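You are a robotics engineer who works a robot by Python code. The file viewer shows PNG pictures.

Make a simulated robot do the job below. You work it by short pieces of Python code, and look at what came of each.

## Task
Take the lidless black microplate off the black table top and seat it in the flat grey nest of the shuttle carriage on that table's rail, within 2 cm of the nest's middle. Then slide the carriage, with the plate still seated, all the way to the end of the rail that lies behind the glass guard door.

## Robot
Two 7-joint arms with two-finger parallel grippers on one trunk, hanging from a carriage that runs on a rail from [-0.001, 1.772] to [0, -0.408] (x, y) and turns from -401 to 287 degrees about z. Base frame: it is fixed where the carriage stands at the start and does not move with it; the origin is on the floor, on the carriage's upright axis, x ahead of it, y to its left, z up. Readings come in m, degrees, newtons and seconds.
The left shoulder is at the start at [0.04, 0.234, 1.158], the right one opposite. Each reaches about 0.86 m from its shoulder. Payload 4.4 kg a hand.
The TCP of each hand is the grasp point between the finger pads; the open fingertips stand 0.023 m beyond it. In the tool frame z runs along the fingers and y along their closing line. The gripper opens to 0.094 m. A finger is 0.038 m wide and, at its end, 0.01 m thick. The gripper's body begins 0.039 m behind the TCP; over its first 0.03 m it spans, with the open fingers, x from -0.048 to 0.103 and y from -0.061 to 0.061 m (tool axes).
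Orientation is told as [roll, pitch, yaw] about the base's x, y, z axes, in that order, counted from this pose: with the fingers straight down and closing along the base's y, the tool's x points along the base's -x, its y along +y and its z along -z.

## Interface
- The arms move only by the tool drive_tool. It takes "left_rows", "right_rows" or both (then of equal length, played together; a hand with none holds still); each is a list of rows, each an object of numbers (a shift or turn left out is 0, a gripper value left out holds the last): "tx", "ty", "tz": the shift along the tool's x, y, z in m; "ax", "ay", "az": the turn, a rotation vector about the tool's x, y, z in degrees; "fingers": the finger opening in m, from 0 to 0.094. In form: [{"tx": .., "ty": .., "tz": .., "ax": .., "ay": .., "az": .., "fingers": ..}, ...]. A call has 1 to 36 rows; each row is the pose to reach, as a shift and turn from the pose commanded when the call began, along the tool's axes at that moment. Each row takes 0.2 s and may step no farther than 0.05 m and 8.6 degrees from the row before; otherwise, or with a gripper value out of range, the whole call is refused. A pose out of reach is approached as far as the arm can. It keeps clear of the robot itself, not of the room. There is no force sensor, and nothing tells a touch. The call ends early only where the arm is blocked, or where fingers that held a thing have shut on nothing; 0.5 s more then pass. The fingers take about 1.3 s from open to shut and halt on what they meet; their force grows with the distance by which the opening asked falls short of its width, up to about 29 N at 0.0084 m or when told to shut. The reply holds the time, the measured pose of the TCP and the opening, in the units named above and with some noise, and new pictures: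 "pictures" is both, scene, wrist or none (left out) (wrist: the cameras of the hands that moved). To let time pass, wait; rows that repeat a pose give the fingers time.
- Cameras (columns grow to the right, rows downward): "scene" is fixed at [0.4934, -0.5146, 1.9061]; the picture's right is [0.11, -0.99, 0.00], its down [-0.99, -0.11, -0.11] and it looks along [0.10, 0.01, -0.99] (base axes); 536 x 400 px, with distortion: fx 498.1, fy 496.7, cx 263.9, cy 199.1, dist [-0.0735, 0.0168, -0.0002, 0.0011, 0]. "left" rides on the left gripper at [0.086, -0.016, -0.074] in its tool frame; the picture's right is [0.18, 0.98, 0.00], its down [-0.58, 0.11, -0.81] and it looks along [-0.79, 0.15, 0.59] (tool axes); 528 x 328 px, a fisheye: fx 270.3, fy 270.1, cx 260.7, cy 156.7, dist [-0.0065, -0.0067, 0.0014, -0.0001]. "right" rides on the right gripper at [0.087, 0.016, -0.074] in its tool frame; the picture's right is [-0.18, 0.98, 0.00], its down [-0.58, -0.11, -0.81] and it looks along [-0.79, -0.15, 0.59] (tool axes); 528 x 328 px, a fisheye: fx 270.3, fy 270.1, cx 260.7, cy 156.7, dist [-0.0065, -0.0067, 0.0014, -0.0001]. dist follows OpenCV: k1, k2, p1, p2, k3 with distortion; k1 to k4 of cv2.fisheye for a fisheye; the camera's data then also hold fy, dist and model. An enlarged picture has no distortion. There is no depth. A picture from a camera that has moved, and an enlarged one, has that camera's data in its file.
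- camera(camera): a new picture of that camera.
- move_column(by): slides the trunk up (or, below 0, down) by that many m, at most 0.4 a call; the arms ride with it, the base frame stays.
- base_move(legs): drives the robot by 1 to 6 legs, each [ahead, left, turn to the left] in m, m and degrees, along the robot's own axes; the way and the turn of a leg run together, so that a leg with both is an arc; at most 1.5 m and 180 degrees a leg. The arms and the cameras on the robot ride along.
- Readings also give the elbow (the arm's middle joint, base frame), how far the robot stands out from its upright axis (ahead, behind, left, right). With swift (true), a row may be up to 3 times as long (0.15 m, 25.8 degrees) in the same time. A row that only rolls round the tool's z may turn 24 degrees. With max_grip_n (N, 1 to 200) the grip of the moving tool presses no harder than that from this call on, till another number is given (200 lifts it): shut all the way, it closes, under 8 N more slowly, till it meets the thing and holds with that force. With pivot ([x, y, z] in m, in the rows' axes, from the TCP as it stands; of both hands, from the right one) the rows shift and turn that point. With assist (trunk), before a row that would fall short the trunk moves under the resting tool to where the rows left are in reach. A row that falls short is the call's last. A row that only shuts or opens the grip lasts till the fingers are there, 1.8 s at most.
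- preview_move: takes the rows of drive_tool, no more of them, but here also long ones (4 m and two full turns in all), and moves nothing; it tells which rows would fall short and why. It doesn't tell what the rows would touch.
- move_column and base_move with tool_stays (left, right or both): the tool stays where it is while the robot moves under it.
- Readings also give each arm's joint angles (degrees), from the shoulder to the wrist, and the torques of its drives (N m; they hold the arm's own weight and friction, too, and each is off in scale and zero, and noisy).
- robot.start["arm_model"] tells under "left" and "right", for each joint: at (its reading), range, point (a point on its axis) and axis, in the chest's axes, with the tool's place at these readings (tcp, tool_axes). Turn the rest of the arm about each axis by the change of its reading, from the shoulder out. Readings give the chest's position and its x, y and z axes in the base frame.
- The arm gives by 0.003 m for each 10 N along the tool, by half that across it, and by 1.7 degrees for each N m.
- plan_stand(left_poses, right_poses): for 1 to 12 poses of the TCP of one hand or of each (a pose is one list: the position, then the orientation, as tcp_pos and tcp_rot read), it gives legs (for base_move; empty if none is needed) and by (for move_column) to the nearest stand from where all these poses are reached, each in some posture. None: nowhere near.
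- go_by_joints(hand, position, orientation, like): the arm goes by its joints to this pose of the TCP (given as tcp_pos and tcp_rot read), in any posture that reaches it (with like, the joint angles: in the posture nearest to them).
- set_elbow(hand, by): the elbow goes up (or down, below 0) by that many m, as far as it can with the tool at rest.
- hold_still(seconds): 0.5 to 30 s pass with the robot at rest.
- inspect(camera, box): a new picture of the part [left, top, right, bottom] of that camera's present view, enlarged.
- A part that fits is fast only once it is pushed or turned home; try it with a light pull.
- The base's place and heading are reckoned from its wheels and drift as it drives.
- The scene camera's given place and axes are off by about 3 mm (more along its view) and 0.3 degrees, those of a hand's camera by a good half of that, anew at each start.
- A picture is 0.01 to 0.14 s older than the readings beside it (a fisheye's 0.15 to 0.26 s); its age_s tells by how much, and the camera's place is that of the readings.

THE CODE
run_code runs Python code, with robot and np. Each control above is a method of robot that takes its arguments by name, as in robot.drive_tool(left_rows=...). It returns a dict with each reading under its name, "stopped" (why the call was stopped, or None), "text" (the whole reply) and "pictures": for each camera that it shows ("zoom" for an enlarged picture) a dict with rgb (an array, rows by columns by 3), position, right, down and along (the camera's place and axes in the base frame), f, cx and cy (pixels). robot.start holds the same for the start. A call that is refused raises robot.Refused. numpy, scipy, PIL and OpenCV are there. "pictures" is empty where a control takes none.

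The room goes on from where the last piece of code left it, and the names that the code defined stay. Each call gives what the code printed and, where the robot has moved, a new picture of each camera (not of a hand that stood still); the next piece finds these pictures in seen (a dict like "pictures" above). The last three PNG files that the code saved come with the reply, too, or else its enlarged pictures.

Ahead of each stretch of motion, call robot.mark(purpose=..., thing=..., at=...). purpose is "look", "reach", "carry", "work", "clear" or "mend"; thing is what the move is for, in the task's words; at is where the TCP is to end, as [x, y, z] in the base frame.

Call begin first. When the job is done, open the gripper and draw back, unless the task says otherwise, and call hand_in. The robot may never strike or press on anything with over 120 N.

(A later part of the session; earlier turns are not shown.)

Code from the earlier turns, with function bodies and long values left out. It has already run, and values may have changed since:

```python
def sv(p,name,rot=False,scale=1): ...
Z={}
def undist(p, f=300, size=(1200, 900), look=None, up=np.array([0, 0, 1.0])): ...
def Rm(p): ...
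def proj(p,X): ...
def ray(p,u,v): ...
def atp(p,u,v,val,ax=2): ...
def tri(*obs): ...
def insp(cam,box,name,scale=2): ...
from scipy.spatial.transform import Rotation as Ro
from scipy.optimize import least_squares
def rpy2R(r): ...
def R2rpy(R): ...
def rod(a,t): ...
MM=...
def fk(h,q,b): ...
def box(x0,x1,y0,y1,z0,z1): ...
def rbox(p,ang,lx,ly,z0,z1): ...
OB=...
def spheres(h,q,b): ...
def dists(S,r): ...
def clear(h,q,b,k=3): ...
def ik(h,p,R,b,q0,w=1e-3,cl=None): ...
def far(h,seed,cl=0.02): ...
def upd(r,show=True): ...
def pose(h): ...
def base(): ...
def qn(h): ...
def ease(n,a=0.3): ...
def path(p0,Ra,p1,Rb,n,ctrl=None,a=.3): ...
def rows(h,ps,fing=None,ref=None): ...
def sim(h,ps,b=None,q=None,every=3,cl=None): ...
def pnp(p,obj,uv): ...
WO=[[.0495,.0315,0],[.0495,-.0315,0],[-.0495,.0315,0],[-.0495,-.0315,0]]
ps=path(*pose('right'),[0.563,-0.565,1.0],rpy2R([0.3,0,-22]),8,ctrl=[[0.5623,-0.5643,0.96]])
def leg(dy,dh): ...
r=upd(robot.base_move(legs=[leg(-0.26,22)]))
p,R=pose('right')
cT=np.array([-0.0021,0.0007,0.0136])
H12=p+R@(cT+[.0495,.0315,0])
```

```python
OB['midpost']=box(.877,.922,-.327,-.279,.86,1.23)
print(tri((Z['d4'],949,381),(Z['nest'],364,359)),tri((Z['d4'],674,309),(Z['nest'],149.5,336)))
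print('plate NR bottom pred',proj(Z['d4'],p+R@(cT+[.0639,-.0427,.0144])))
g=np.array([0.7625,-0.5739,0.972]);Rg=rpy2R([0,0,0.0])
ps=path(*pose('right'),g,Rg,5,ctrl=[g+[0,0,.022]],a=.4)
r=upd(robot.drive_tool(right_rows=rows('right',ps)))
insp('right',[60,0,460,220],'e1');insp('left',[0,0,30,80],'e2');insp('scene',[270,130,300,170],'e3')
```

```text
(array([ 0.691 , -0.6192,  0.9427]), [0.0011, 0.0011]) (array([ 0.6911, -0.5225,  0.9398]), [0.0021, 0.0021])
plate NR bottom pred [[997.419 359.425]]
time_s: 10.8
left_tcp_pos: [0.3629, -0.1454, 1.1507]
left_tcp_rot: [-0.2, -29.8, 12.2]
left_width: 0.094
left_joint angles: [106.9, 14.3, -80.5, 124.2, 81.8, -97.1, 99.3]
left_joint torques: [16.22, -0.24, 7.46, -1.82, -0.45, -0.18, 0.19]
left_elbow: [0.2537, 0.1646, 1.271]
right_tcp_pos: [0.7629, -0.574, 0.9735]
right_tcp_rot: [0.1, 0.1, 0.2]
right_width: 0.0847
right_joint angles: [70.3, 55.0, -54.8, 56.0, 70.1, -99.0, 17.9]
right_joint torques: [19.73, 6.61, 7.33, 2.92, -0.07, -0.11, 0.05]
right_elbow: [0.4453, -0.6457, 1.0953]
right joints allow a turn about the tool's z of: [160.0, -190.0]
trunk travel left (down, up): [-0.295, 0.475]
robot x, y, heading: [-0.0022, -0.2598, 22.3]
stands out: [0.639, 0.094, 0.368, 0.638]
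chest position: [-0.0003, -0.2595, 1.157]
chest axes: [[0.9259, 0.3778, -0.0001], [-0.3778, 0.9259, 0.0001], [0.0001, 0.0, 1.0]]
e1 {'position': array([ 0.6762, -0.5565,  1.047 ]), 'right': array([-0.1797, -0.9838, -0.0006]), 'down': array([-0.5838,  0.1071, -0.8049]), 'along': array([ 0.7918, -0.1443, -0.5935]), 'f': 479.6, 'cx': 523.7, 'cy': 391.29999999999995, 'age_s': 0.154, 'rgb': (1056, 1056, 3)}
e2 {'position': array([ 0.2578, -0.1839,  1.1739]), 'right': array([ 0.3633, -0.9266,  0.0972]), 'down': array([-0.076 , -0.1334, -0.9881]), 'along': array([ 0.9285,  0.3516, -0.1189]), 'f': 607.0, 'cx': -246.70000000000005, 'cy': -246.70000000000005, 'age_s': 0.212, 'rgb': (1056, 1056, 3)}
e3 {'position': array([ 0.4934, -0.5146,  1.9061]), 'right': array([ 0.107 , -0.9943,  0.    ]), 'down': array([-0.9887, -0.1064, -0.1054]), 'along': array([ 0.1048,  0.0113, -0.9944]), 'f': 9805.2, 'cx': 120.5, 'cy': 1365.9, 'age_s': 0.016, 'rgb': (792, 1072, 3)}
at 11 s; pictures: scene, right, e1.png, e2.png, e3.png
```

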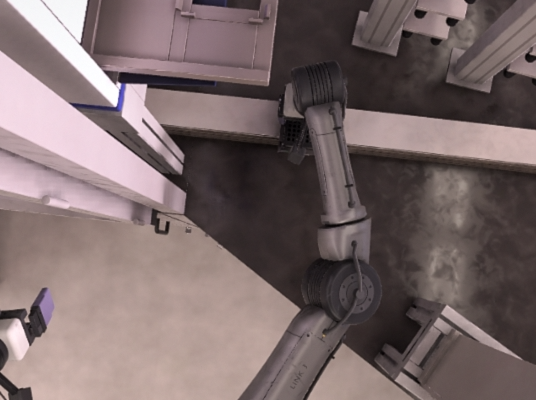

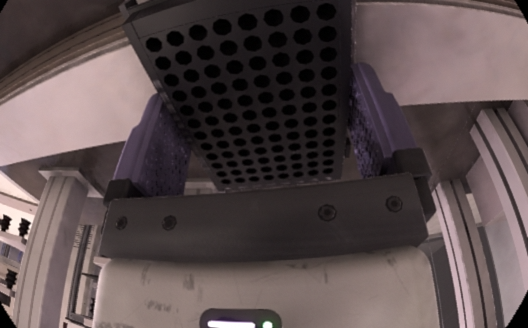

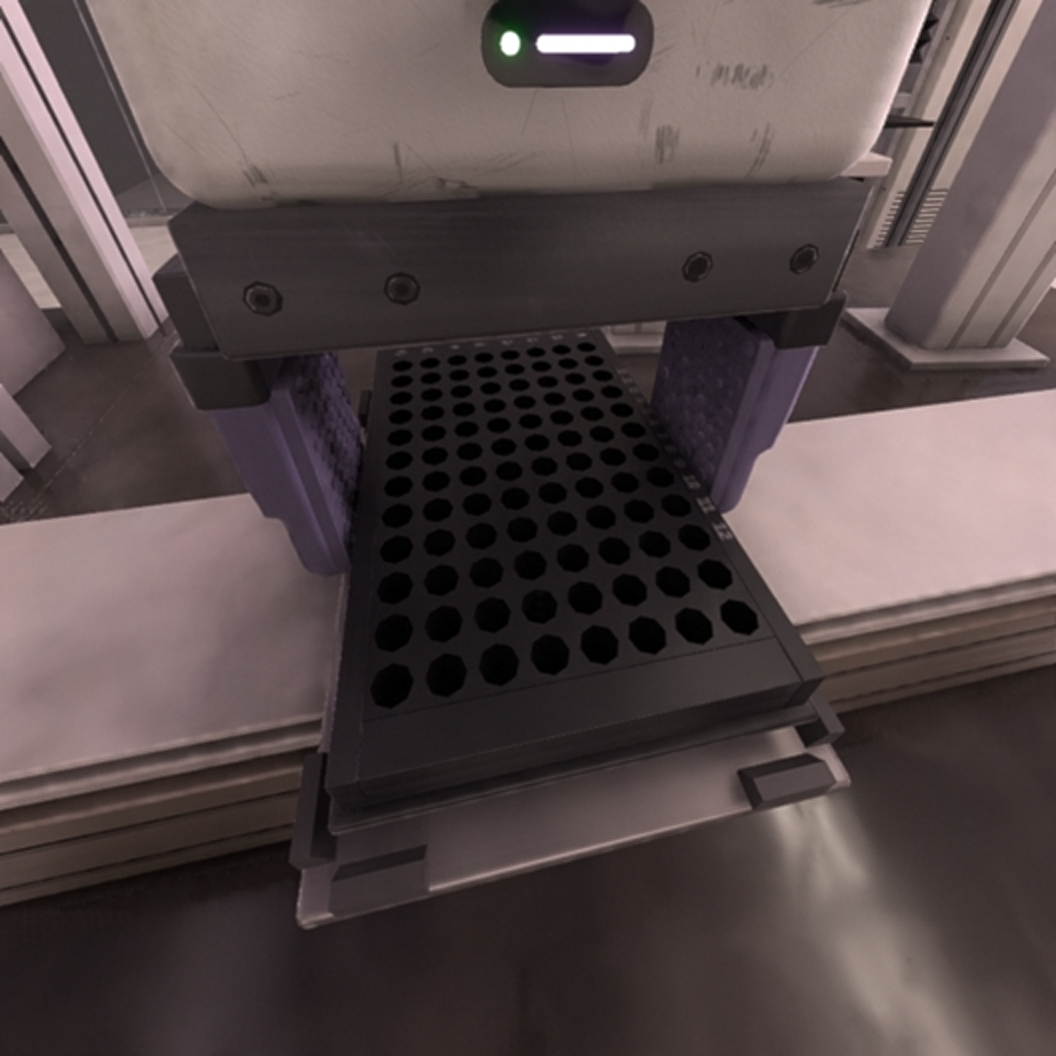

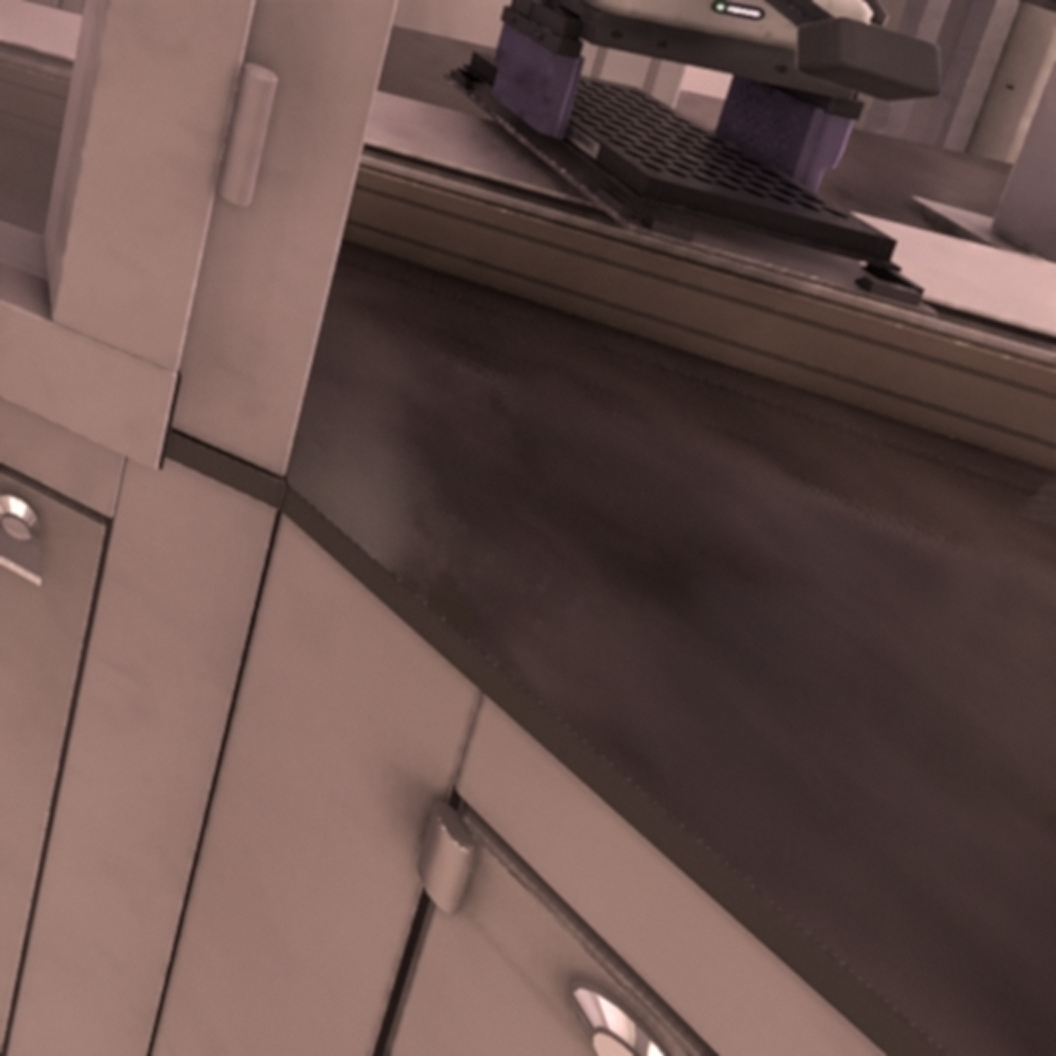

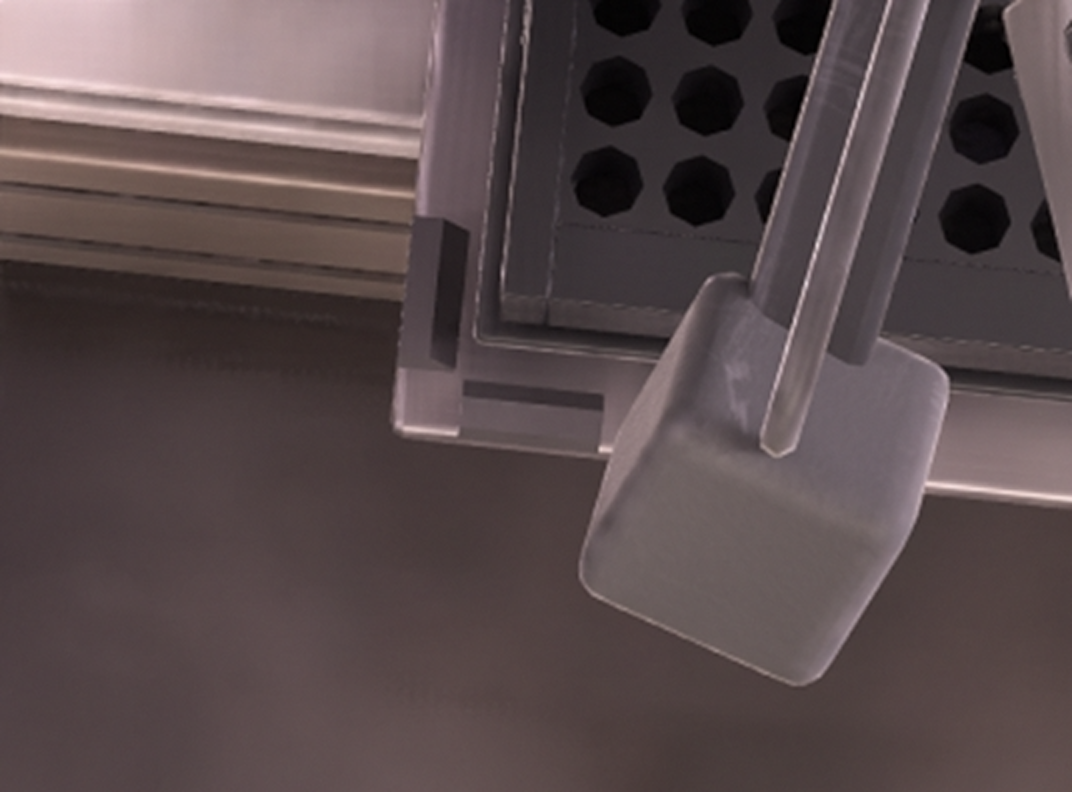

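```python
E=Z['e1'];p,R=pose('right')
for z in (0.945,0.9465,0.948):
    a,b=atp(E,332,833,z),atp(E,817,717,z);print('plate',z,a,b,(a+b)/2,np.linalg.norm(a-b))
for z in (0.930,0.932,0.934,0.936):
    a,b=atp(E,297,926,z),atp(E,851,783,z);print('nest',z,a,b,(a+b)/2,np.linalg.norm(a-b))
print(p+R@cT)
```

```text
plate 0.945 [ 0.7011 -0.5299  0.945 ] [ 0.7017 -0.6167  0.945 ] [ 0.7014 -0.5733  0.945 ] 0.08677627382675236
plate 0.9465 [ 0.7007 -0.5303  0.9465] [ 0.7014 -0.6158  0.9465] [ 0.7011 -0.5731  0.9465] 0.0855001521528295
plate 0.948 [ 0.7004 -0.5307  0.948 ] [ 0.701  -0.6149  0.948 ] [ 0.7007 -0.5728  0.948 ] 0.08422403047890674
nest 0.93 [ 0.6939 -0.522   0.93  ] [ 0.6942 -0.6246  0.93  ] [ 0.6941 -0.5733  0.93  ] 0.10263829957967946
nest 0.932 [ 0.6936 -0.5225  0.932 ] [ 0.6939 -0.6234  0.932 ] [ 0.6938 -0.573   0.932 ] 0.10088379873216358
nest 0.934 [ 0.6933 -0.5231  0.934 ] [ 0.6936 -0.6223  0.934 ] [ 0.6934 -0.5727  0.934 ] 0.0991292978846477
nest 0.936 [ 0.693  -0.5237  0.936 ] [ 0.6933 -0.6211  0.936 ] [ 0.6931 -0.5724  0.936 ] 0.09737479703713181
[ 0.765  -0.5733  0.9599]
at 11 s; pictures: none, as the robot has not moved
```

```python
p,R=pose('right');g=p+[-0.0017,0.0004,-0.0137]
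ps=path(p,R,g,rod([0,0,1],np.radians(-.25))@R,4,ctrl=[g+[0,0,.010]],a=.4)
r=upd(robot.drive_tool(right_rows=rows('right',ps)))
insp('right',[60,0,460,220],'f1');insp('scene',[270,130,300,170],'f3')
```

```text
time_s: 11.7
left_tcp_pos: [0.3643, -0.1448, 1.1513]
left_tcp_rot: [-0.3, -29.8, 12.2]
left_width: 0.094
left_joint angles: [106.9, 14.3, -80.5, 124.2, 81.8, -97.0, 99.3]
left_joint torques: [16.17, -0.67, 6.99, -1.48, -0.52, -0.15, 0.24]
left_elbow: [0.2537, 0.1646, 1.271]
right_tcp_pos: [0.7622, -0.5721, 0.9638]
right_tcp_rot: [0.1, 0.2, -0.2]
right_width: 0.0847
right_joint angles: [69.1, 55.1, -54.6, 56.5, 70.2, -98.1, 18.6]
right_joint torques: [14.96, 7.19, 5.34, 1.83, -0.32, 0.69, 0.08]
right_elbow: [0.4451, -0.6471, 1.0892]
right joints allow a turn about the tool's z of: [170.0, -190.0]
trunk travel left (down, up): [-0.295, 0.475]
robot x, y, heading: [-0.0022, -0.2598, 22.3]
stands out: [0.638, 0.094, 0.367, 0.637]
chest position: [-0.0008, -0.2599, 1.1577]
chest axes: [[0.9259, 0.3777, 0.0001], [-0.3777, 0.9259, -0.0004], [-0.0003, 0.0003, 1.0]]
f1 {'position': array([ 0.6749, -0.555 ,  1.0384]), 'right': array([-0.1875, -0.9822, -0.0028]), 'down': array([-0.5824,  0.1135, -0.805 ]), 'along': array([ 0.7909, -0.1494, -0.5933]), 'f': 479.6, 'cx': 523.7, 'cy': 391.29999999999995, 'age_s': 0.169, 'rgb': (1056, 1056, 3)}
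f3 {'position': array([ 0.4934, -0.5146,  1.9061]), 'right': array([ 0.107 , -0.9943,  0.    ]), 'down': array([-0.9887, -0.1064, -0.1054]), 'along': array([ 0.1048,  0.0113, -0.9944]), 'f': 9805.2, 'cx': 120.5, 'cy': 1365.9, 'age_s': 0.031, 'rgb': (792, 1072, 3)}
at 12 s; pictures: scene, right, f1.png, f3.png
```

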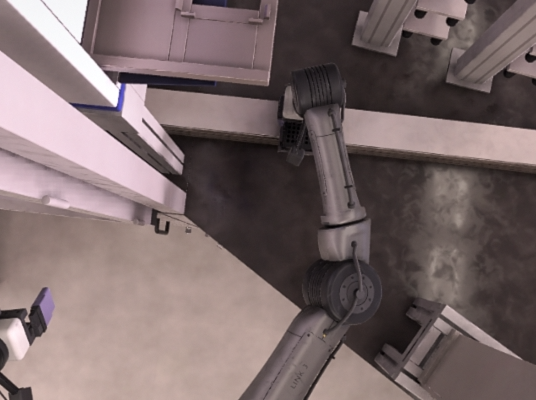

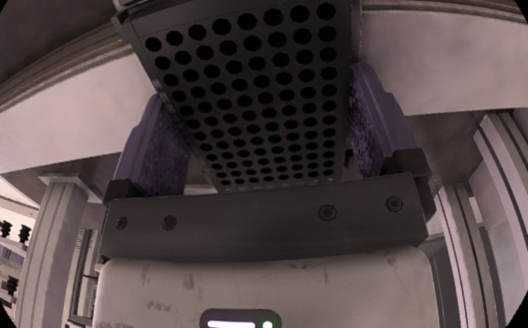

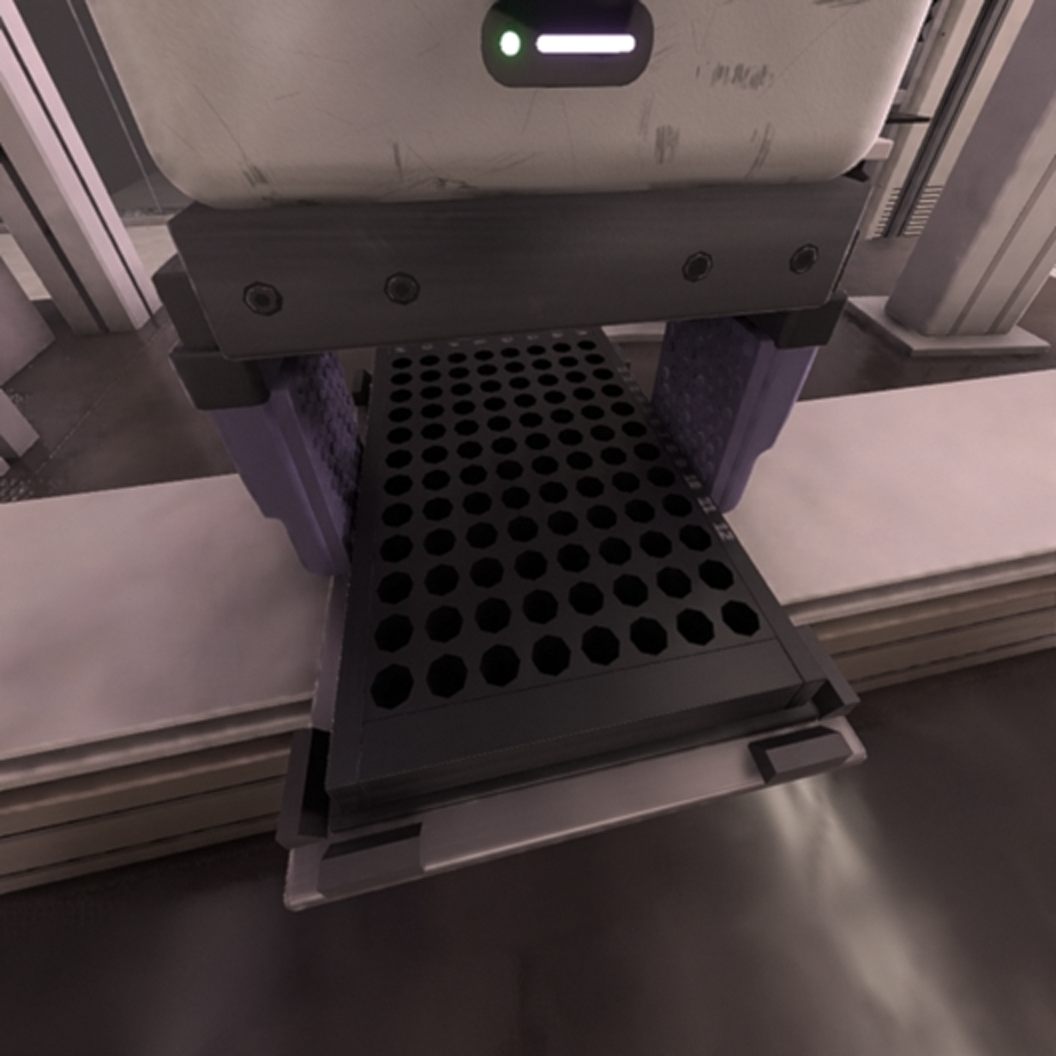

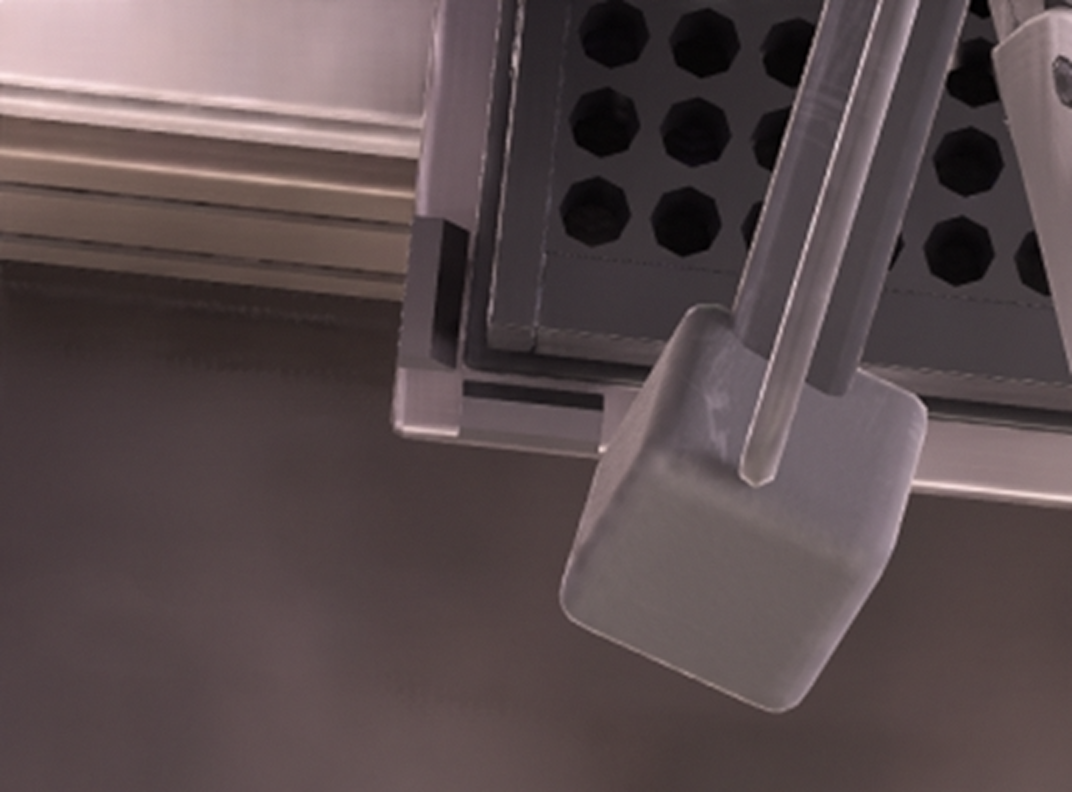

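```python
F=Z['f1']
c,Rp=pnp(F,WO,[(401,363.5),(586,346),(392,686),(740,618)]);print(c,Ro.from_matrix(Rp).as_euler('xyz',degrees=True))
c,Rp=pnp(E,WO,[(401,366),(586,348),(392,685),(738,617)]);print(c,Ro.from_matrix(Rp).as_euler('xyz',degrees=True))
for z in (0.932,0.934,0.936,0.938):
    a,b=atp(F,284,909,z),atp(F,868,757,z);print('nest',z,a,b,(a+b)/2,np.linalg.norm(a-b))
insp('left',[8,35,30,70],'f2');insp('right',[325,130,375,190],'f4');insp('right',[105,0,150,30],'f5')
```

```text
[ 0.7628 -0.5715  0.9521] [ 0.5151 -0.1253 -0.0599]
[ 0.7645 -0.5724  0.9599] [0.1759 0.3163 0.36  ]
nest 0.932 [ 0.6935 -0.5212  0.932 ] [ 0.6936 -0.6226  0.932 ] [ 0.6936 -0.5719  0.932 ] 0.10137478025711588
nest 0.934 [ 0.6932 -0.5218  0.934 ] [ 0.6932 -0.6213  0.934 ] [ 0.6932 -0.5716  0.934 ] 0.09946923927483922
nest 0.936 [ 0.6928 -0.5225  0.936 ] [ 0.6929 -0.62    0.936 ] [ 0.6929 -0.5713  0.936 ] 0.09756369829256266
nest 0.938 [ 0.6925 -0.5231  0.938 ] [ 0.6925 -0.6188  0.938 ] [ 0.6925 -0.5709  0.938 ] 0.0956581573102861
f2 {'position': array([ 0.2579, -0.1845,  1.1738]), 'right': array([ 0.3628, -0.9271,  0.0942]), 'down': array([-0.0784, -0.1311, -0.9883]), 'along': array([ 0.9286,  0.3511, -0.1204]), 'f': 3038.8, 'cx': -3742.3, 'cy': -1332.6999999999998, 'age_s': 0.227, 'rgb': (1056, 1056, 3)}
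f4 {'position': array([ 0.6749, -0.555 ,  1.0384]), 'right': array([-0.1875, -0.9822, -0.0028]), 'down': array([-0.5824,  0.1135, -0.805 ]), 'along': array([ 0.7909, -0.1494, -0.5933]), 'f': 3939.4, 'cx': 1897.7, 'cy': 578.7, 'age_s': 0.169, 'rgb': (1056, 1056, 3)}
f5 {'position': array([ 0.6749, -0.555 ,  1.0384]), 'right': array([-0.1875, -0.9822, -0.0028]), 'down': array([-0.5824,  0.1135, -0.805 ]), 'along': array([ 0.7909, -0.1494, -0.5933]), 'f': 3691.0, 'cx': -1751.5, 'cy': -1889.1, 'age_s': 0.169, 'rgb': (1056, 1056, 3)}
at 12 s; pictures: f2.png, f4.png, f5.png
```

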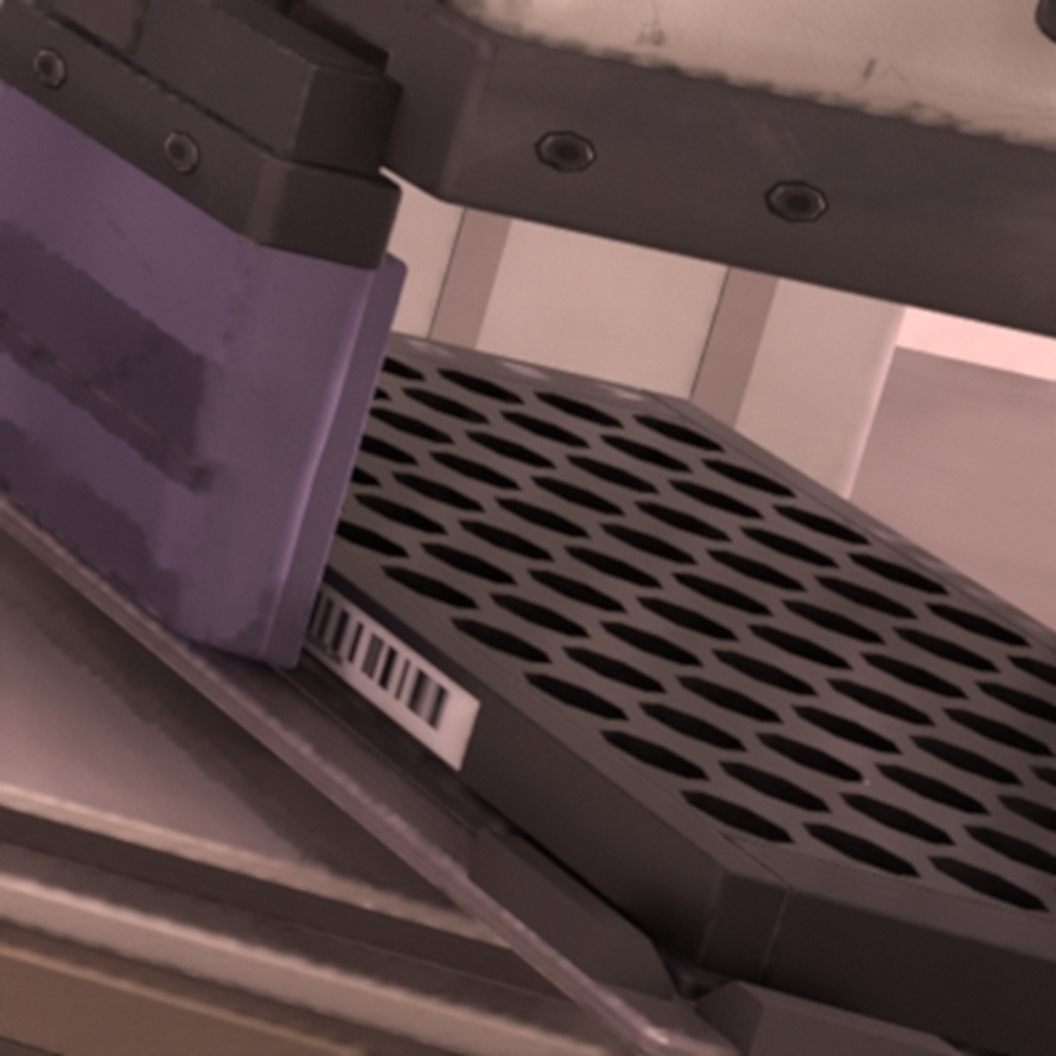

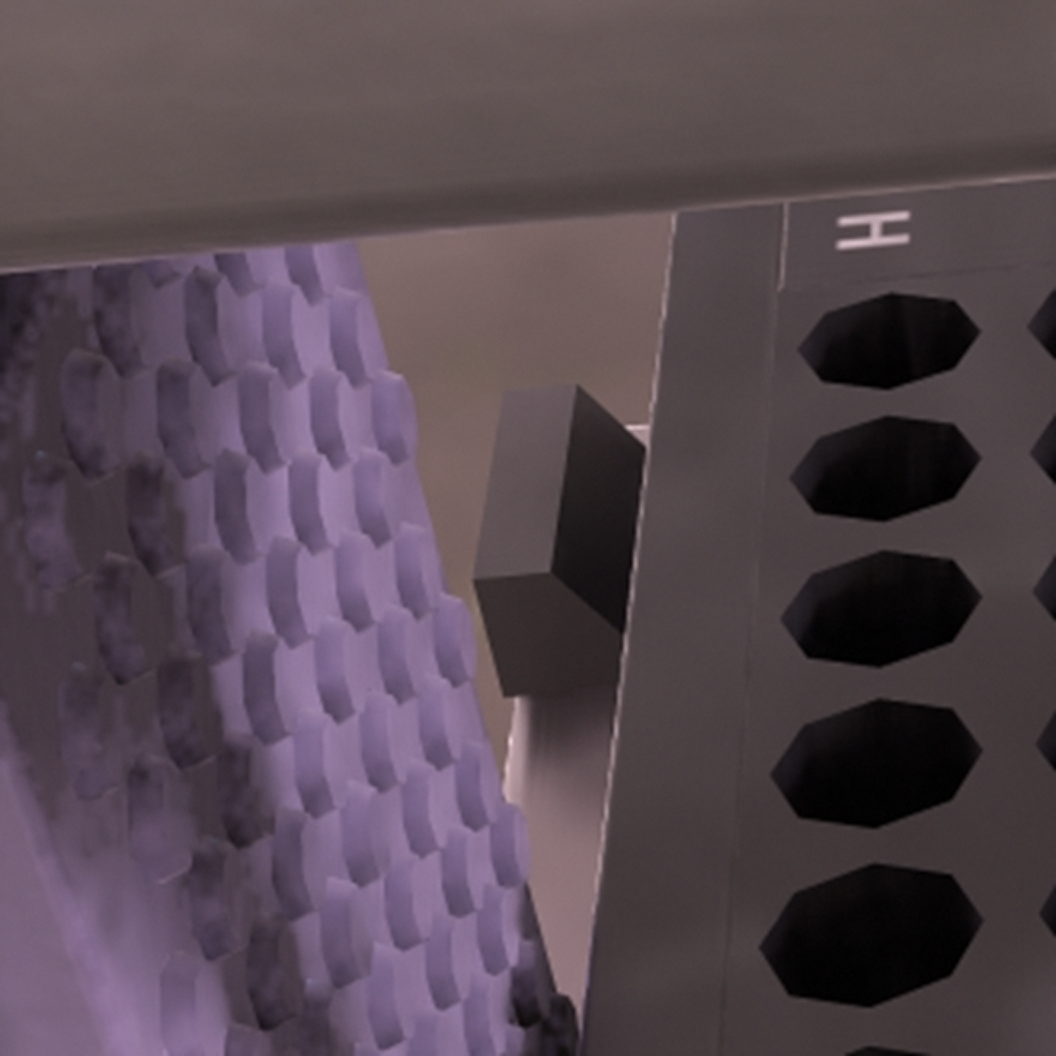

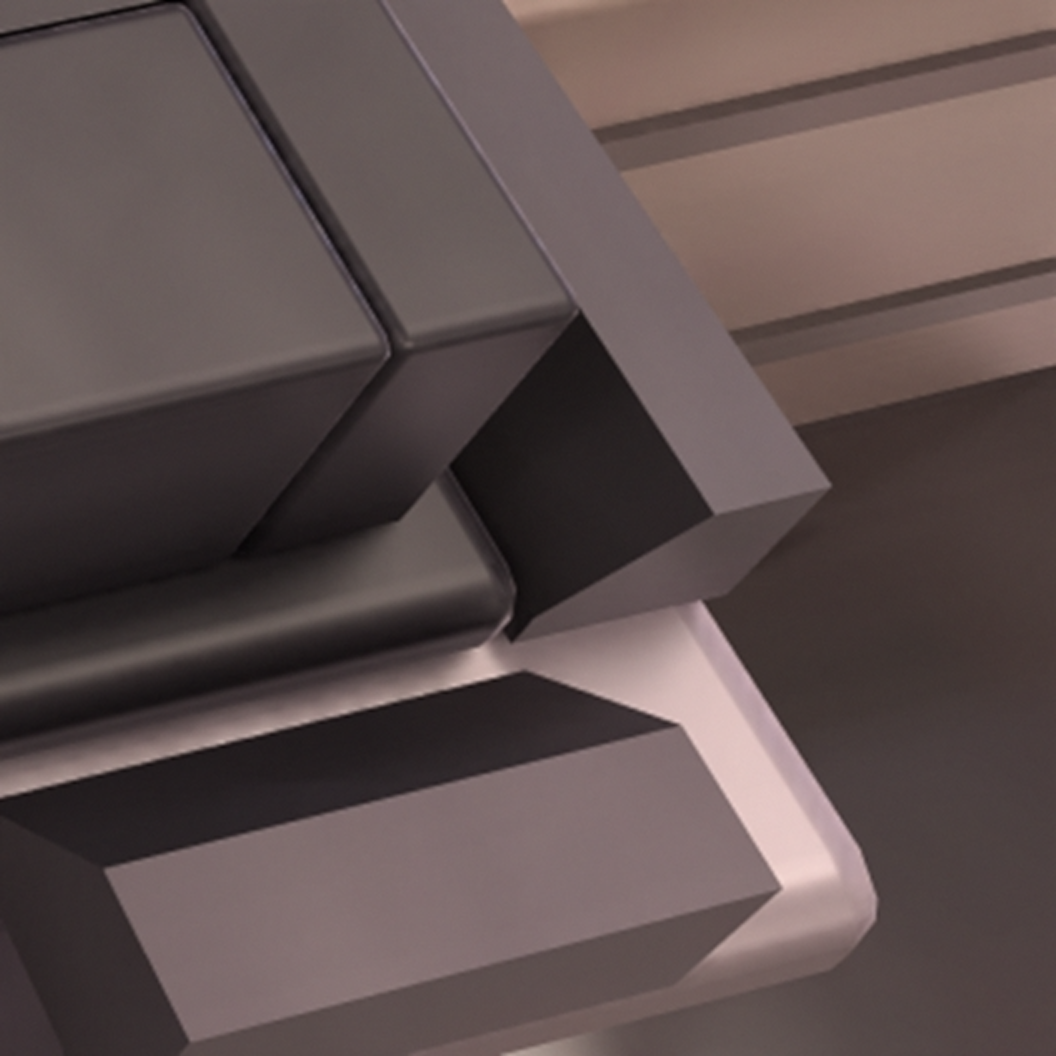

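```python
def Rpush(tau=30,psi=0):
    t,s=np.radians([tau,psi]);z=np.array([-np.sin(s)*np.cos(t),np.cos(s)*np.cos(t),-np.sin(t)]);x=np.array([-np.sin(s)*np.sin(t),np.cos(s)*np.sin(t),np.cos(t)])
    return np.array([x,np.cross(z,x),z]).T
print(R2rpy(Rpush()))
p,R=pose('right')
up=path(p,R,p+[0,0,.035],R,2,a=.01)
ps1=up+path(up[-1][0],R,[0.755,-0.555,1.035],Rpush(),16,ctrl=[p+[0,0,.08]],a=.2)
q1=sim('right',ps1)
import itertools
for yb,hd in [(-0.3,45),(-0.3,60),(-0.35,55),(-0.35,65),(-0.39,60),(-0.39,70),(-0.39,78)]:
    q=q1;b1=np.array(base())
    for t in np.linspace(0,1,7)[1:]:
        b=b1+(np.array([yb,hd,1.157])-b1)*t;q,e=ik('right',*ps1[-1],b,q)
    q,e=ik('right',np.array([.763,-.652,.961]),Rpush(),b,q)
    print((yb,hd),q.round(),round(e,4),fk('right',q,b)[2][3],[c for c in clear('right',q,b,5) if c[1]!='rail'][:2])
    for y in np.arange(-.6,-.1,.025):
        q,e=ik('right',np.array([.763,y,.961]),Rpush(30,np.clip((y+.4)*70,0,14)),b,q)
        c=[c for c in clear('right',q,b,5) if c[1]!='rail' and c[2]<17][:2]
        if y>-.23: print('   ',round(y,3),q.round(),fk('right',q,b)[2][3],c)
```

```text
[  0.  60. -90.]
0 [  71.   55.  -55.   56.   70. -100.   19.] 0.0 [ 0.4475 -0.6462  1.098 ] [(0.053, 'rail', 20), (0.098, 'hotel', 15), (0.113, 'stand', 6)]
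3 [  74.   54.  -54.   53.   71. -104.   21.] 0.0 [ 0.4527 -0.6397  1.1077] [(0.075, 'rail', 20), (0.089, 'hotel', 15), (0.125, 'stand', 6)]
6 [  77.   50.  -50.   39.   77. -110.   32.] 0.0 [ 0.4666 -0.615   1.1205] [(0.055, 'hotel', 15), (0.09, 'rail', 20), (0.141, 'tray', 15)]
9 [  80.   47.  -45.   27.   83. -113.   46.] 0.0 [ 0.4746 -0.5985  1.1318] [(0.038, 'hotel', 15), (0.099, 'rail', 20), (0.167, 'table', 20)]
12 [  75.   49.  -36.   28.   94. -111.   69.] 0.0 [ 0.4664 -0.6141  1.1148] [(0.047, 'hotel', 15), (0.102, 'rail', 20), (0.154, 'stand', 6)]
15 [  63.   53.  -26.   41.  106. -102.   94.] 0.0 [ 0.4417 -0.6473  1.0747] [(0.071, 'hotel', 15), (0.098, 'rail', 20), (0.102, 'stand', 6)]
17 [ 60.  54. -24.  44. 109. -99.  99.] 0.0 [ 0.4344 -0.6549  1.0654] [(0.074, 'hotel', 17), (0.09, 'stand', 6), (0.097, 'rail', 20)]
(-0.3, 45) [  -8.   70.   39.   39.  114. -104.   85.] 0.0 [ 0.4543 -0.6846  1.0457] [(0.057, 'hotel', 17), (0.071, 'stand', 6)]
    -0.225 [ 35.  48.  -5.  69.  99. -82. 114.] [ 0.5115 -0.5129  0.9706] [(0.034, 'table2', 6)]
    -0.2 [ 39.  46.  -8.  66.  98. -83. 114.] [ 0.5171 -0.4906  0.9727] [(0.014, 'mpost', 12), (0.024, 'midpost', 15)]
    -0.175 [ 42.  44. -10.  64.  96. -82. 114.] [ 0.5202 -0.4714  0.9736] [(-0.006, 'mpost', 11), (0.023, 'midpost', 15)]
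    -0.15 [ 45.  41. -12.  62.  94. -81. 114.] [ 0.5228 -0.4517  0.9756] [(-0.023, 'mpost', 11), (0.011, 'gpost', 8)]
    -0.125 [ 47.  39. -13.  60.  92. -80. 114.] [ 0.5249 -0.4313  0.979 ] [(-0.043, 'mpost', 10), (-0.007, 'gpost', 7)]
(-0.3, 60) [ -37.   62.   89.   34.   97. -115.   81.] 0.0 [ 0.4778 -0.6323  1.0392] [(0.057, 'hotel', 17), (0.091, 'table', 20)]
    -0.225 [  5.  52.  32.  79.  98. -87. 117.] [ 0.5113 -0.4975  0.9452] [(0.008, 'table2', 6), (0.019, 'table', 6)]
    -0.2 [  9.  52.  27.  77.  98. -86. 117.] [ 0.5191 -0.4806  0.9476] [(0.011, 'table2', 6), (0.012, 'mpost', 11)]
    -0.175 [ 13.  52.  23.  76.  96. -85. 118.] [ 0.524  -0.4645  0.9476] [(-0.007, 'mpost', 11), (0.011, 'table2', 6)]
    -0.15 [ 17.  51.  19.  75.  94. -84. 119.] [ 0.5284 -0.4472  0.9478] [(-0.023, 'mpost', 10), (0.011, 'table2', 6)]
    -0.125 [ 22.  50.  16.  74.  93. -83. 119.] [ 0.5322 -0.4288  0.9485] [(-0.042, 'mpost', 10), (-0.005, 'gpost', 7)]
(-0.35, 55) [ -26.   59.   72.   53.  103. -107.   93.] 0.0 [ 0.4528 -0.6972  1.001 ] [(0.057, 'hotel', 17), (0.058, 'stand', 6)]
    -0.225 [ 22.  51.  11.  74.  96. -82. 119.] [ 0.5228 -0.5245  0.9542] [(0.017, 'table2', 6), (0.023, 'table', 6)]
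    -0.2 [ 27.  49.   7.  72.  95. -82. 118.] [ 0.5286 -0.5023  0.9564] [(0.018, 'mpost', 12), (0.019, 'table2', 6)]
    -0.175 [ 31.  47.   4.  70.  93. -82. 118.] [ 0.5317 -0.4826  0.9572] [(-0.001, 'mpost', 11), (0.02, 'table2', 6)]
    -0.15 [ 35.  45.   2.  68.  91. -81. 118.] [ 0.5342 -0.4623  0.9591] [(-0.017, 'mpost', 11), (0.02, 'gpost', 8)]
    -0.125 [ 38.  43.  -1.  66.  89. -80. 118.] [ 0.536  -0.4414  0.9621] [(-0.038, 'mpost', 10), (0.002, 'gpost', 7)]
(-0.35, 65) [ -38.   53.   95.   48.   97. -114.   90.] 0.0 [ 0.4664 -0.6602  1.0029] [(0.057, 'hotel', 17), (0.066, 'table2', 6)]
    -0.225 [  3.  51.  37.  80.  94. -86. 119.] [ 0.5188 -0.5061  0.9364] [(-0.001, 'table2', 6), (0.008, 'table', 6)]
    -0.2 [  8.  51.  32.  78.  94. -86. 119.] [ 0.5265 -0.4891  0.94  ] [(0.003, 'table2', 6), (0.008, 'table', 6)]
    -0.175 [ 12.  51.  28.  77.  93. -84. 120.] [ 0.5311 -0.4728  0.9413] [(-0.004, 'mpost', 11), (0.004, 'table2', 6)]
    -0.15 [ 16.  50.  24.  75.  91. -83. 120.] [ 0.5351 -0.4552  0.9428] [(-0.02, 'mpost', 10), (0.006, 'table2', 6)]
    -0.125 [ 20.  49.  20.  74.  90. -82. 121.] [ 0.5385 -0.4364  0.9448] [(-0.038, 'mpost', 10), (0.001, 'gpost', 7)]
(-0.39, 60) [ -29.   53.   80.   60.  101. -107.   98.] 0.0 [ 0.452  -0.7122  0.9801] [(0.043, 'table2', 6), (0.045, 'stand', 6)]
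    -0.225 [ 18.  51.  17.  76.  94. -81. 120.] [ 0.5299 -0.5329  0.9488] [(0.012, 'table2', 6), (0.015, 'table', 6)]
    -0.2 [ 24.  50.  13.  73.  93. -81. 119.] [ 0.5355 -0.5107  0.9519] [(0.015, 'table2', 6), (0.017, 'table', 6)]
    -0.175 [ 28.  48.  10.  71.  91. -81. 120.] [ 0.5383 -0.4906  0.9534] [(0.002, 'mpost', 11), (0.016, 'table2', 6)]
    -0.15 [ 32.  46.   7.  69.  89. -80. 120.] [ 0.5404 -0.4698  0.9559] [(-0.014, 'mpost', 11), (0.019, 'table2', 6)]
    -0.125 [ 36.  45.   4.  66.  87. -79. 120.] [ 0.5418 -0.4484  0.9596] [(-0.034, 'mpost', 10), (0.008, 'gpost', 7)]
(-0.39, 70) [ -39.   48.  100.   55.   95. -114.   94.] 0.0 [ 0.4645 -0.6726  0.9826] [(0.046, 'table2', 6), (0.057, 'hotel', 17)]
    -0.225 [  2.  49.  43.  81.  91. -87. 121.] [ 0.5222 -0.5057  0.9274] [(-0.01, 'table2', 6), (-0.002, 'table', 6)]
    -0.2 [  6.  49.  38.  78.  90. -87. 120.] [ 0.5296 -0.4892  0.9322] [(-0.005, 'table2', 6), (-0.001, 'table', 6)]
    -0.175 [ 10.  49.  34.  77.  89. -85. 121.] [ 0.534  -0.4732  0.9345] [(-0.003, 'mpost', 11), (-0.003, 'table2', 6)]
    -0.15 [ 14.  49.  30.  75.  88. -84. 121.] [ 0.5378 -0.4559  0.9372] [(-0.02, 'mpost', 10), (0.0, 'table2', 6)]
    -0.125 [ 18.  49.  26.  73.  86. -83. 122.] [ 0.5409 -0.4374  0.9404] [(-0.038, 'mpost', 10), (0.002, 'gpost', 7)]
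(-0.39, 78) [ -50.   44.  111.   48.   96. -115.   89.] 0.0 [ 0.4702 -0.6519  1.0038] [(0.057, 'hotel', 17), (0.067, 'table2', 6)]
    -0.225 [-11.  47.  61.  83.  92. -90. 120.] [ 0.5167 -0.4904  0.9224] [(-0.015, 'table2', 6), (-0.004, 'table', 6)]
    -0.2 [ -8.  48.  56.  81.  92. -89. 120.] [ 0.5248 -0.4766  0.9273] [(-0.01, 'table2', 6), (-0.003, 'table', 6)]
    -0.175 [ -5.  49.  52.  80.  91. -87. 121.] [ 0.53   -0.4633  0.9298] [(-0.007, 'mpost', 11), (-0.007, 'table2', 6)]
    -0.15 [ -2.  50.  48.  79.  90. -85. 121.] [ 0.5352 -0.449   0.9329] [(-0.022, 'mpost', 10), (-0.004, 'table2', 6)]
    -0.125 [  2.  51.  43.  77.  89. -83. 122.] [ 0.5399 -0.4337  0.9365] [(-0.039, 'mpost', 10), (0.0, 'gpost', 7)]
at 12 s; pictures: none, as the robot has not moved
```

```python
OB['dev']=rbox((.293,-.797),-30.6,.125,-.45,1.02,1.5)
OB['hotel']=box(.945,1.2,-.86,-.65,.86,1.7);OB['hotel2']=box(.89,1.2,-1.1,-.86,.86,1.7)
def ikz(h,p,R,b,q0,ez):
    m=MM[h]
    def f(q):
        pp,RR,P=fk(h,q,b)
        return np.r_[(pp-p)*100,Ro.from_matrix(RR@R.T).as_rotvec()*20,(q-q0)*1e-4,(P[3][2]-ez)*3]
    lo,hi=m['rng'].T
    s=least_squares(f,np.clip(q0,lo+.01,hi-.01),bounds=(lo,hi));return s.x,np.linalg.norm(s.fun[:6])/100
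def cl2(q,b,k=2): return [c for c in clear('right',q,b,6) if not(c[1] in('rail','table') and c[2]>=17)][:k]
qs=np.array([77,70,-70,70,130,-60,120.])
for yb,hd in [(-0.35,55),(-0.39,55),(-0.39,65),(-0.39,75)]:
    b=(yb,hd,1.157);print(b)
    for nm,p_,R_,ez in [('hover',[.762,-.59,1.02],Rpush(65),1.13),('start',[.763,-.652,.961],Rpush(),1.1),('mid',[.763,-.52,.961],Rpush(),1.1),('e-.22',[.765,-.22,.961],Rpush(30,12),1.09),('e-.18',[.765,-.18,.961],Rpush(30,14),1.09),('e-.15',[.765,-.15,.961],Rpush(30,14),1.09)]:
        q,e=ikz('right',np.array(p_),R_,b,qs,ez);print('  ',nm,q.round(),round(e,4),fk('right',q,b)[2][3],cl2(q,b))
print(robot.plan_stand(right_poses=[[.763,-.652,.961,0,60,-90],[.763,-.4,.961,0,60,-90],[.763,-.2,.961,0,60,-78]]))
```

```text
(-0.35, 55, 1.157)
   hover [103. 112. -94.  78. 107. -88. 112.] 0.0 [ 0.4487 -0.7446  1.13  ] [(0.047, 'dev', 6), (0.061, 'stand', 6)]
   start [ 111.  113. -116.   53.  147.  -88.   80.] 0.0 [ 0.4449 -0.7433  1.1   ] [(0.04, 'stand', 6), (0.047, 'dev', 6)]
   mid [ 112.  112. -119.   74.  146.  -68.   91.] 0.0 [ 0.4508 -0.7385  1.1   ] [(0.046, 'stand', 6), (0.054, 'dev', 6)]
   e-.22 [ 44.  76. -50.  74. 140. -54. 103.] 0.0 [ 0.5611 -0.5815  1.09  ] [(0.02, 'inner', 17), (0.027, 'mpost', 18)]
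   e-.18 [ 56.  72. -62.  70. 141. -54. 103.] 0.0 [ 0.5722 -0.5468  1.09  ] [(0.018, 'inner', 17), (0.021, 'midpost', 15)]
   e-.15 [ 62.  69. -68.  67. 141. -53. 104.] 0.0 [ 0.5779 -0.5223  1.09  ] [(0.012, 'mpost', 11), (0.018, 'inner', 17)]
(-0.39, 55, 1.157)
   hover [104. 110. -96.  81. 106. -86. 117.] 0.0 [ 0.459 -0.776  1.13 ] [(0.026, 'dev', 6), (0.048, 'stand', 6)]
   start [ 111.  114. -116.   61.  147.  -81.   84.] 0.0 [ 0.4412 -0.7862  1.1   ] [(0.008, 'dev', 6), (0.013, 'stand', 6)]
   mid [ 114.  110. -121.   78.  145.  -63.   94.] 0.0 [ 0.4605 -0.7703  1.1   ] [(0.029, 'stand', 6), (0.031, 'dev', 6)]
   e-.22 [ 55.  72. -61.  71. 140. -52. 105.] 0.0 [ 0.571  -0.5914  1.09  ] [(0.02, 'inner', 17), (0.027, 'mpost', 18)]
   e-.18 [ 63.  67. -69.  66. 140. -53. 104.] 0.0 [ 0.5794 -0.5537  1.09  ] [(0.018, 'inner', 17), (0.021, 'midpost', 15)]
   e-.15 [ 67.  63. -73.  63. 140. -52. 105.] 0.0 [ 0.583  -0.5269  1.09  ] [(0.014, 'mpost', 11), (0.018, 'inner', 17)]
(-0.39, 65, 1.157)
   hover [ 99. 124. -89.  82. 107. -87. 114.] 0.0 [ 0.4516 -0.7546  1.13  ] [(0.04, 'dev', 6), (0.057, 'stand', 6)]
   start [ 104.  125. -108.   58.  147.  -86.   81.] 0.0 [ 0.4432 -0.7565  1.1   ] [(0.031, 'stand', 6), (0.034, 'dev', 6)]
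   mid [ 105.  123. -111.   78.  145.  -67.   92.] 0.0 [ 0.4536 -0.7488  1.1   ] [(0.04, 'stand', 6), (0.046, 'dev', 6)]
   e-.22 [-11.  80.   6.  78. 139. -52. 105.] 0.0 [ 0.5718 -0.5921  1.09  ] [(0.02, 'inner', 17), (0.027, 'mpost', 18)]
   e-.18 [ 20.  79. -26.  74. 140. -52. 105.] 0.0 [ 0.5839 -0.5577  1.0901] [(0.018, 'inner', 17), (0.021, 'midpost', 15)]
   e-.15 [ 37.  78. -43.  72. 139. -51. 106.] 0.0 [ 0.5902 -0.5332  1.09  ] [(0.017, 'mpost', 11), (0.018, 'inner', 17)]
(-0.39, 75, 1.157)
   hover [ 97. 136. -86.  79. 108. -89. 109.] 0.0 [ 0.4438 -0.7244  1.13  ] [(0.062, 'dev', 6), (0.072, 'stand', 6)]
   start [ 102.  135. -105.   51.  147.  -92.   77.] 0.0 [ 0.4504 -0.7158  1.1   ] [(0.062, 'stand', 6), (0.073, 'dev', 6)]
   mid [ 101.  136. -106.   75.  146.  -71.   89.] 0.0 [ 0.4465 -0.7185  1.1   ] [(0.058, 'stand', 6), (0.069, 'dev', 6)]
   e-.22 [ 120.  110. -125.   82.  139.  -53.  104.] 0.0 [ 0.5639 -0.5844  1.09  ] [(0.02, 'inner', 17), (0.027, 'mpost', 18)]
   e-.18 [ 129.  106. -134.   79.  139.  -53.  104.] 0.0 [ 0.5786 -0.5529  1.09  ] [(0.018, 'inner', 17), (0.021, 'midpost', 15)]
   e-.15 [ 139.  103. -144.   77.  139.  -51.  105.] 0.0 [ 0.587  -0.5305  1.09  ] [(0.016, 'mpost', 11), (0.018, 'inner', 17)]
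{'stopped': None, 'text': 'legs: [[-0.0492, -0.1212, 0.0], [0.0, 0.0, 30.0]]\nby: -0.1', 'legs': [[-0.0492, -0.1212, 0.0], [0.0, 0.0, 30.0]], 'by': -0.1, 'pictures': {}}
at 12 s; pictures: scene
```

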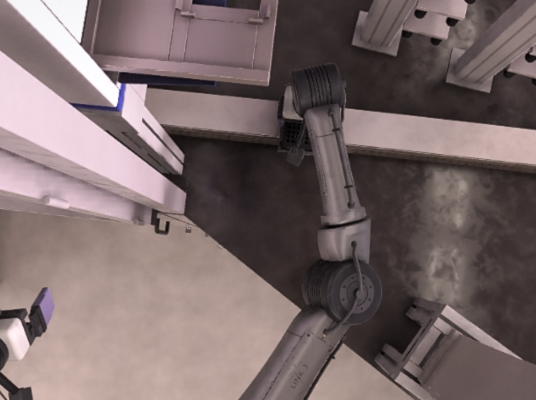

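```python
for yb,hd in [(-0.32,42),(-0.35,42),(-0.34,48)]:
    b=(yb,hd,1.157);print(b)
    for nm,p_,R_,ez in [('hover',[.762,-.60,1.02],Rpush(55),1.1),('start',[.763,-.652,.961],Rpush(),1.06),('mid',[.763,-.52,.961],Rpush(),1.05),('e-.35',[.765,-.35,.961],Rpush(30,3),1.05),('e-.22',[.765,-.22,.961],Rpush(30,12),1.05),('e-.18',[.765,-.18,.961],Rpush(30,14),1.05)]:
        q,e=ikz('right',np.array(p_),R_,b,np.array([40,70,-30,70,130,-60,110.]),ez);print('  ',nm,q.round(),round(e,4),fk('right',q,b)[2][3],cl2(q,b))
p,R=pose('right')
up=[(p+[0,0,.012],R),(p+[0,0,.032],R)]
ps1=up+path(up[-1][0],R,[0.757,-0.60,1.02],Rpush(55),14,ctrl=[p+[0,0,.07]],a=.15)
q1=sim('right',ps1)
rw=[{'tz':-0.003,'fingers':.094}]+rows('right',ps1,.094,ref=(p-[0,0,.003],R))
print(robot.preview_move(right_rows=rw)['text'])
```

```text
(-0.32, 42, 1.157)
   hover [ 163.  101. -146.   67.  108.  -91.  107.] 0.0 [ 0.4422 -0.7368  1.1001] [(0.044, 'stand', 6), (0.051, 'dev', 6)]
   start [ -6.  74.  21.  45. 127. -96.  86.] 0.0 [ 0.4438 -0.7235  1.06  ] [(0.036, 'stand', 6), (0.063, 'dev', 6)]
   mid [ -6.  73.  14.  67. 130. -76.  98.] 0.0 [ 0.4419 -0.7215  1.05  ] [(0.034, 'stand', 6), (0.064, 'dev', 6)]
   e-.35 [ 32.  70. -28.  74. 127. -62. 108.] 0.0 [ 0.492  -0.6583  1.05  ] [(0.065, 'mpost', 18), (0.075, 'midpost', 17)]
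   e-.22 [ 57.  57. -52.  64. 126. -64. 107.] 0.0 [ 0.5354 -0.5571  1.05  ] [(0.02, 'inner', 17), (0.027, 'mpost', 18)]
   e-.18 [ 61.  52. -55.  59. 125. -65. 106.] 0.0 [ 0.543  -0.5195  1.05  ] [(0.017, 'mpost', 12), (0.018, 'inner', 17)]
(-0.35, 42, 1.157)
   hover [ 157.   97. -147.   71.  113.  -85.  109.] 0.0001 [ 0.4453 -0.767   1.1176] [(0.026, 'dev', 6), (0.038, 'stand', 6)]
   start [-10.  74.  22.  52. 131. -90.  88.] 0.0 [ 0.4382 -0.7591  1.06  ] [(0.005, 'stand', 6), (0.03, 'dev', 6)]
   mid [ -2.  73.   9.  70. 130. -73. 101.] 0.0 [ 0.4474 -0.7458  1.05  ] [(0.017, 'stand', 6), (0.046, 'dev', 6)]
   e-.35 [ 38.  68. -35.  74. 126. -59. 110.] 0.0 [ 0.5012 -0.6727  1.05  ] [(0.065, 'mpost', 18), (0.075, 'midpost', 17)]
   e-.22 [ 60.  54. -54.  61. 125. -63. 108.] 0.0 [ 0.5406 -0.5636  1.05  ] [(0.02, 'inner', 17), (0.027, 'mpost', 18)]
   e-.18 [ 63.  48. -56.  56. 124. -64. 107.] 0.0 [ 0.5458 -0.5231  1.05  ] [(0.018, 'inner', 17), (0.018, 'mpost', 12)]
(-0.34, 48, 1.157)
   hover [ 131.  105. -115.   72.  109.  -90.  108.] 0.0 [ 0.444  -0.748   1.1001] [(0.037, 'stand', 6), (0.042, 'dev', 6)]
   start [-35.  70.  48.  51. 130. -93.  87.] 0.0 [ 0.4408 -0.7396  1.06  ] [(0.021, 'stand', 6), (0.048, 'dev', 6)]
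   mid [ 149.  110. -142.   71.  131.  -75.   99.] 0.0 [ 0.4442 -0.7328  1.0501] [(0.026, 'stand', 6), (0.055, 'dev', 6)]
   e-.35 [  9.  73.  -6.  78. 127. -60. 110.] 0.0 [ 0.499  -0.6694  1.05  ] [(0.065, 'mpost', 18), (0.075, 'midpost', 17)]
   e-.22 [ 48.  64. -44.  69. 126. -61. 109.] 0.0 [ 0.5461 -0.5701  1.05  ] [(0.02, 'inner', 17), (0.027, 'mpost', 18)]
   e-.18 [ 55.  59. -50.  64. 126. -62. 108.] 0.0 [ 0.5549 -0.5337  1.05  ] [(0.018, 'inner', 17), (0.021, 'midpost', 15)]
0 [ 70.  55. -55.  56.  70. -99.  19.] 0.0 [ 0.447  -0.6462  1.0957] [(0.048, 'rail', 20), (0.112, 'stand', 6), (0.116, 'table', 20)]
3 [  73.   54.  -53.   54.   71. -103.   24.] 0.0 [ 0.4523 -0.6402  1.1067] [(0.074, 'rail', 20), (0.124, 'stand', 6), (0.133, 'hotel', 15)]
6 [  75.   52.  -50.   45.   75. -107.   41.] 0.0 [ 0.4593 -0.6288  1.1138] [(0.087, 'rail', 20), (0.114, 'hotel', 15), (0.138, 'tray', 15)]
9 [  75.   52.  -45.   40.   80. -108.   61.] 0.0 [ 0.4588 -0.6299  1.1146] [(0.093, 'rail', 20), (0.108, 'hotel', 15), (0.138, 'stand', 6)]
12 [  71.   54.  -39.   41.   87. -105.   82.] 0.0 [ 0.4488 -0.646   1.1051] [(0.092, 'rail', 20), (0.116, 'hotel', 17), (0.117, 'stand', 6)]
15 [  67.   57.  -35.   44.   91. -101.   97.] 0.0 [ 0.4367 -0.6627  1.0941] [(0.088, 'rail', 20), (0.094, 'stand', 6), (0.112, 'dev', 6)]
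every row is in reach
at 12 s; pictures: scene
```

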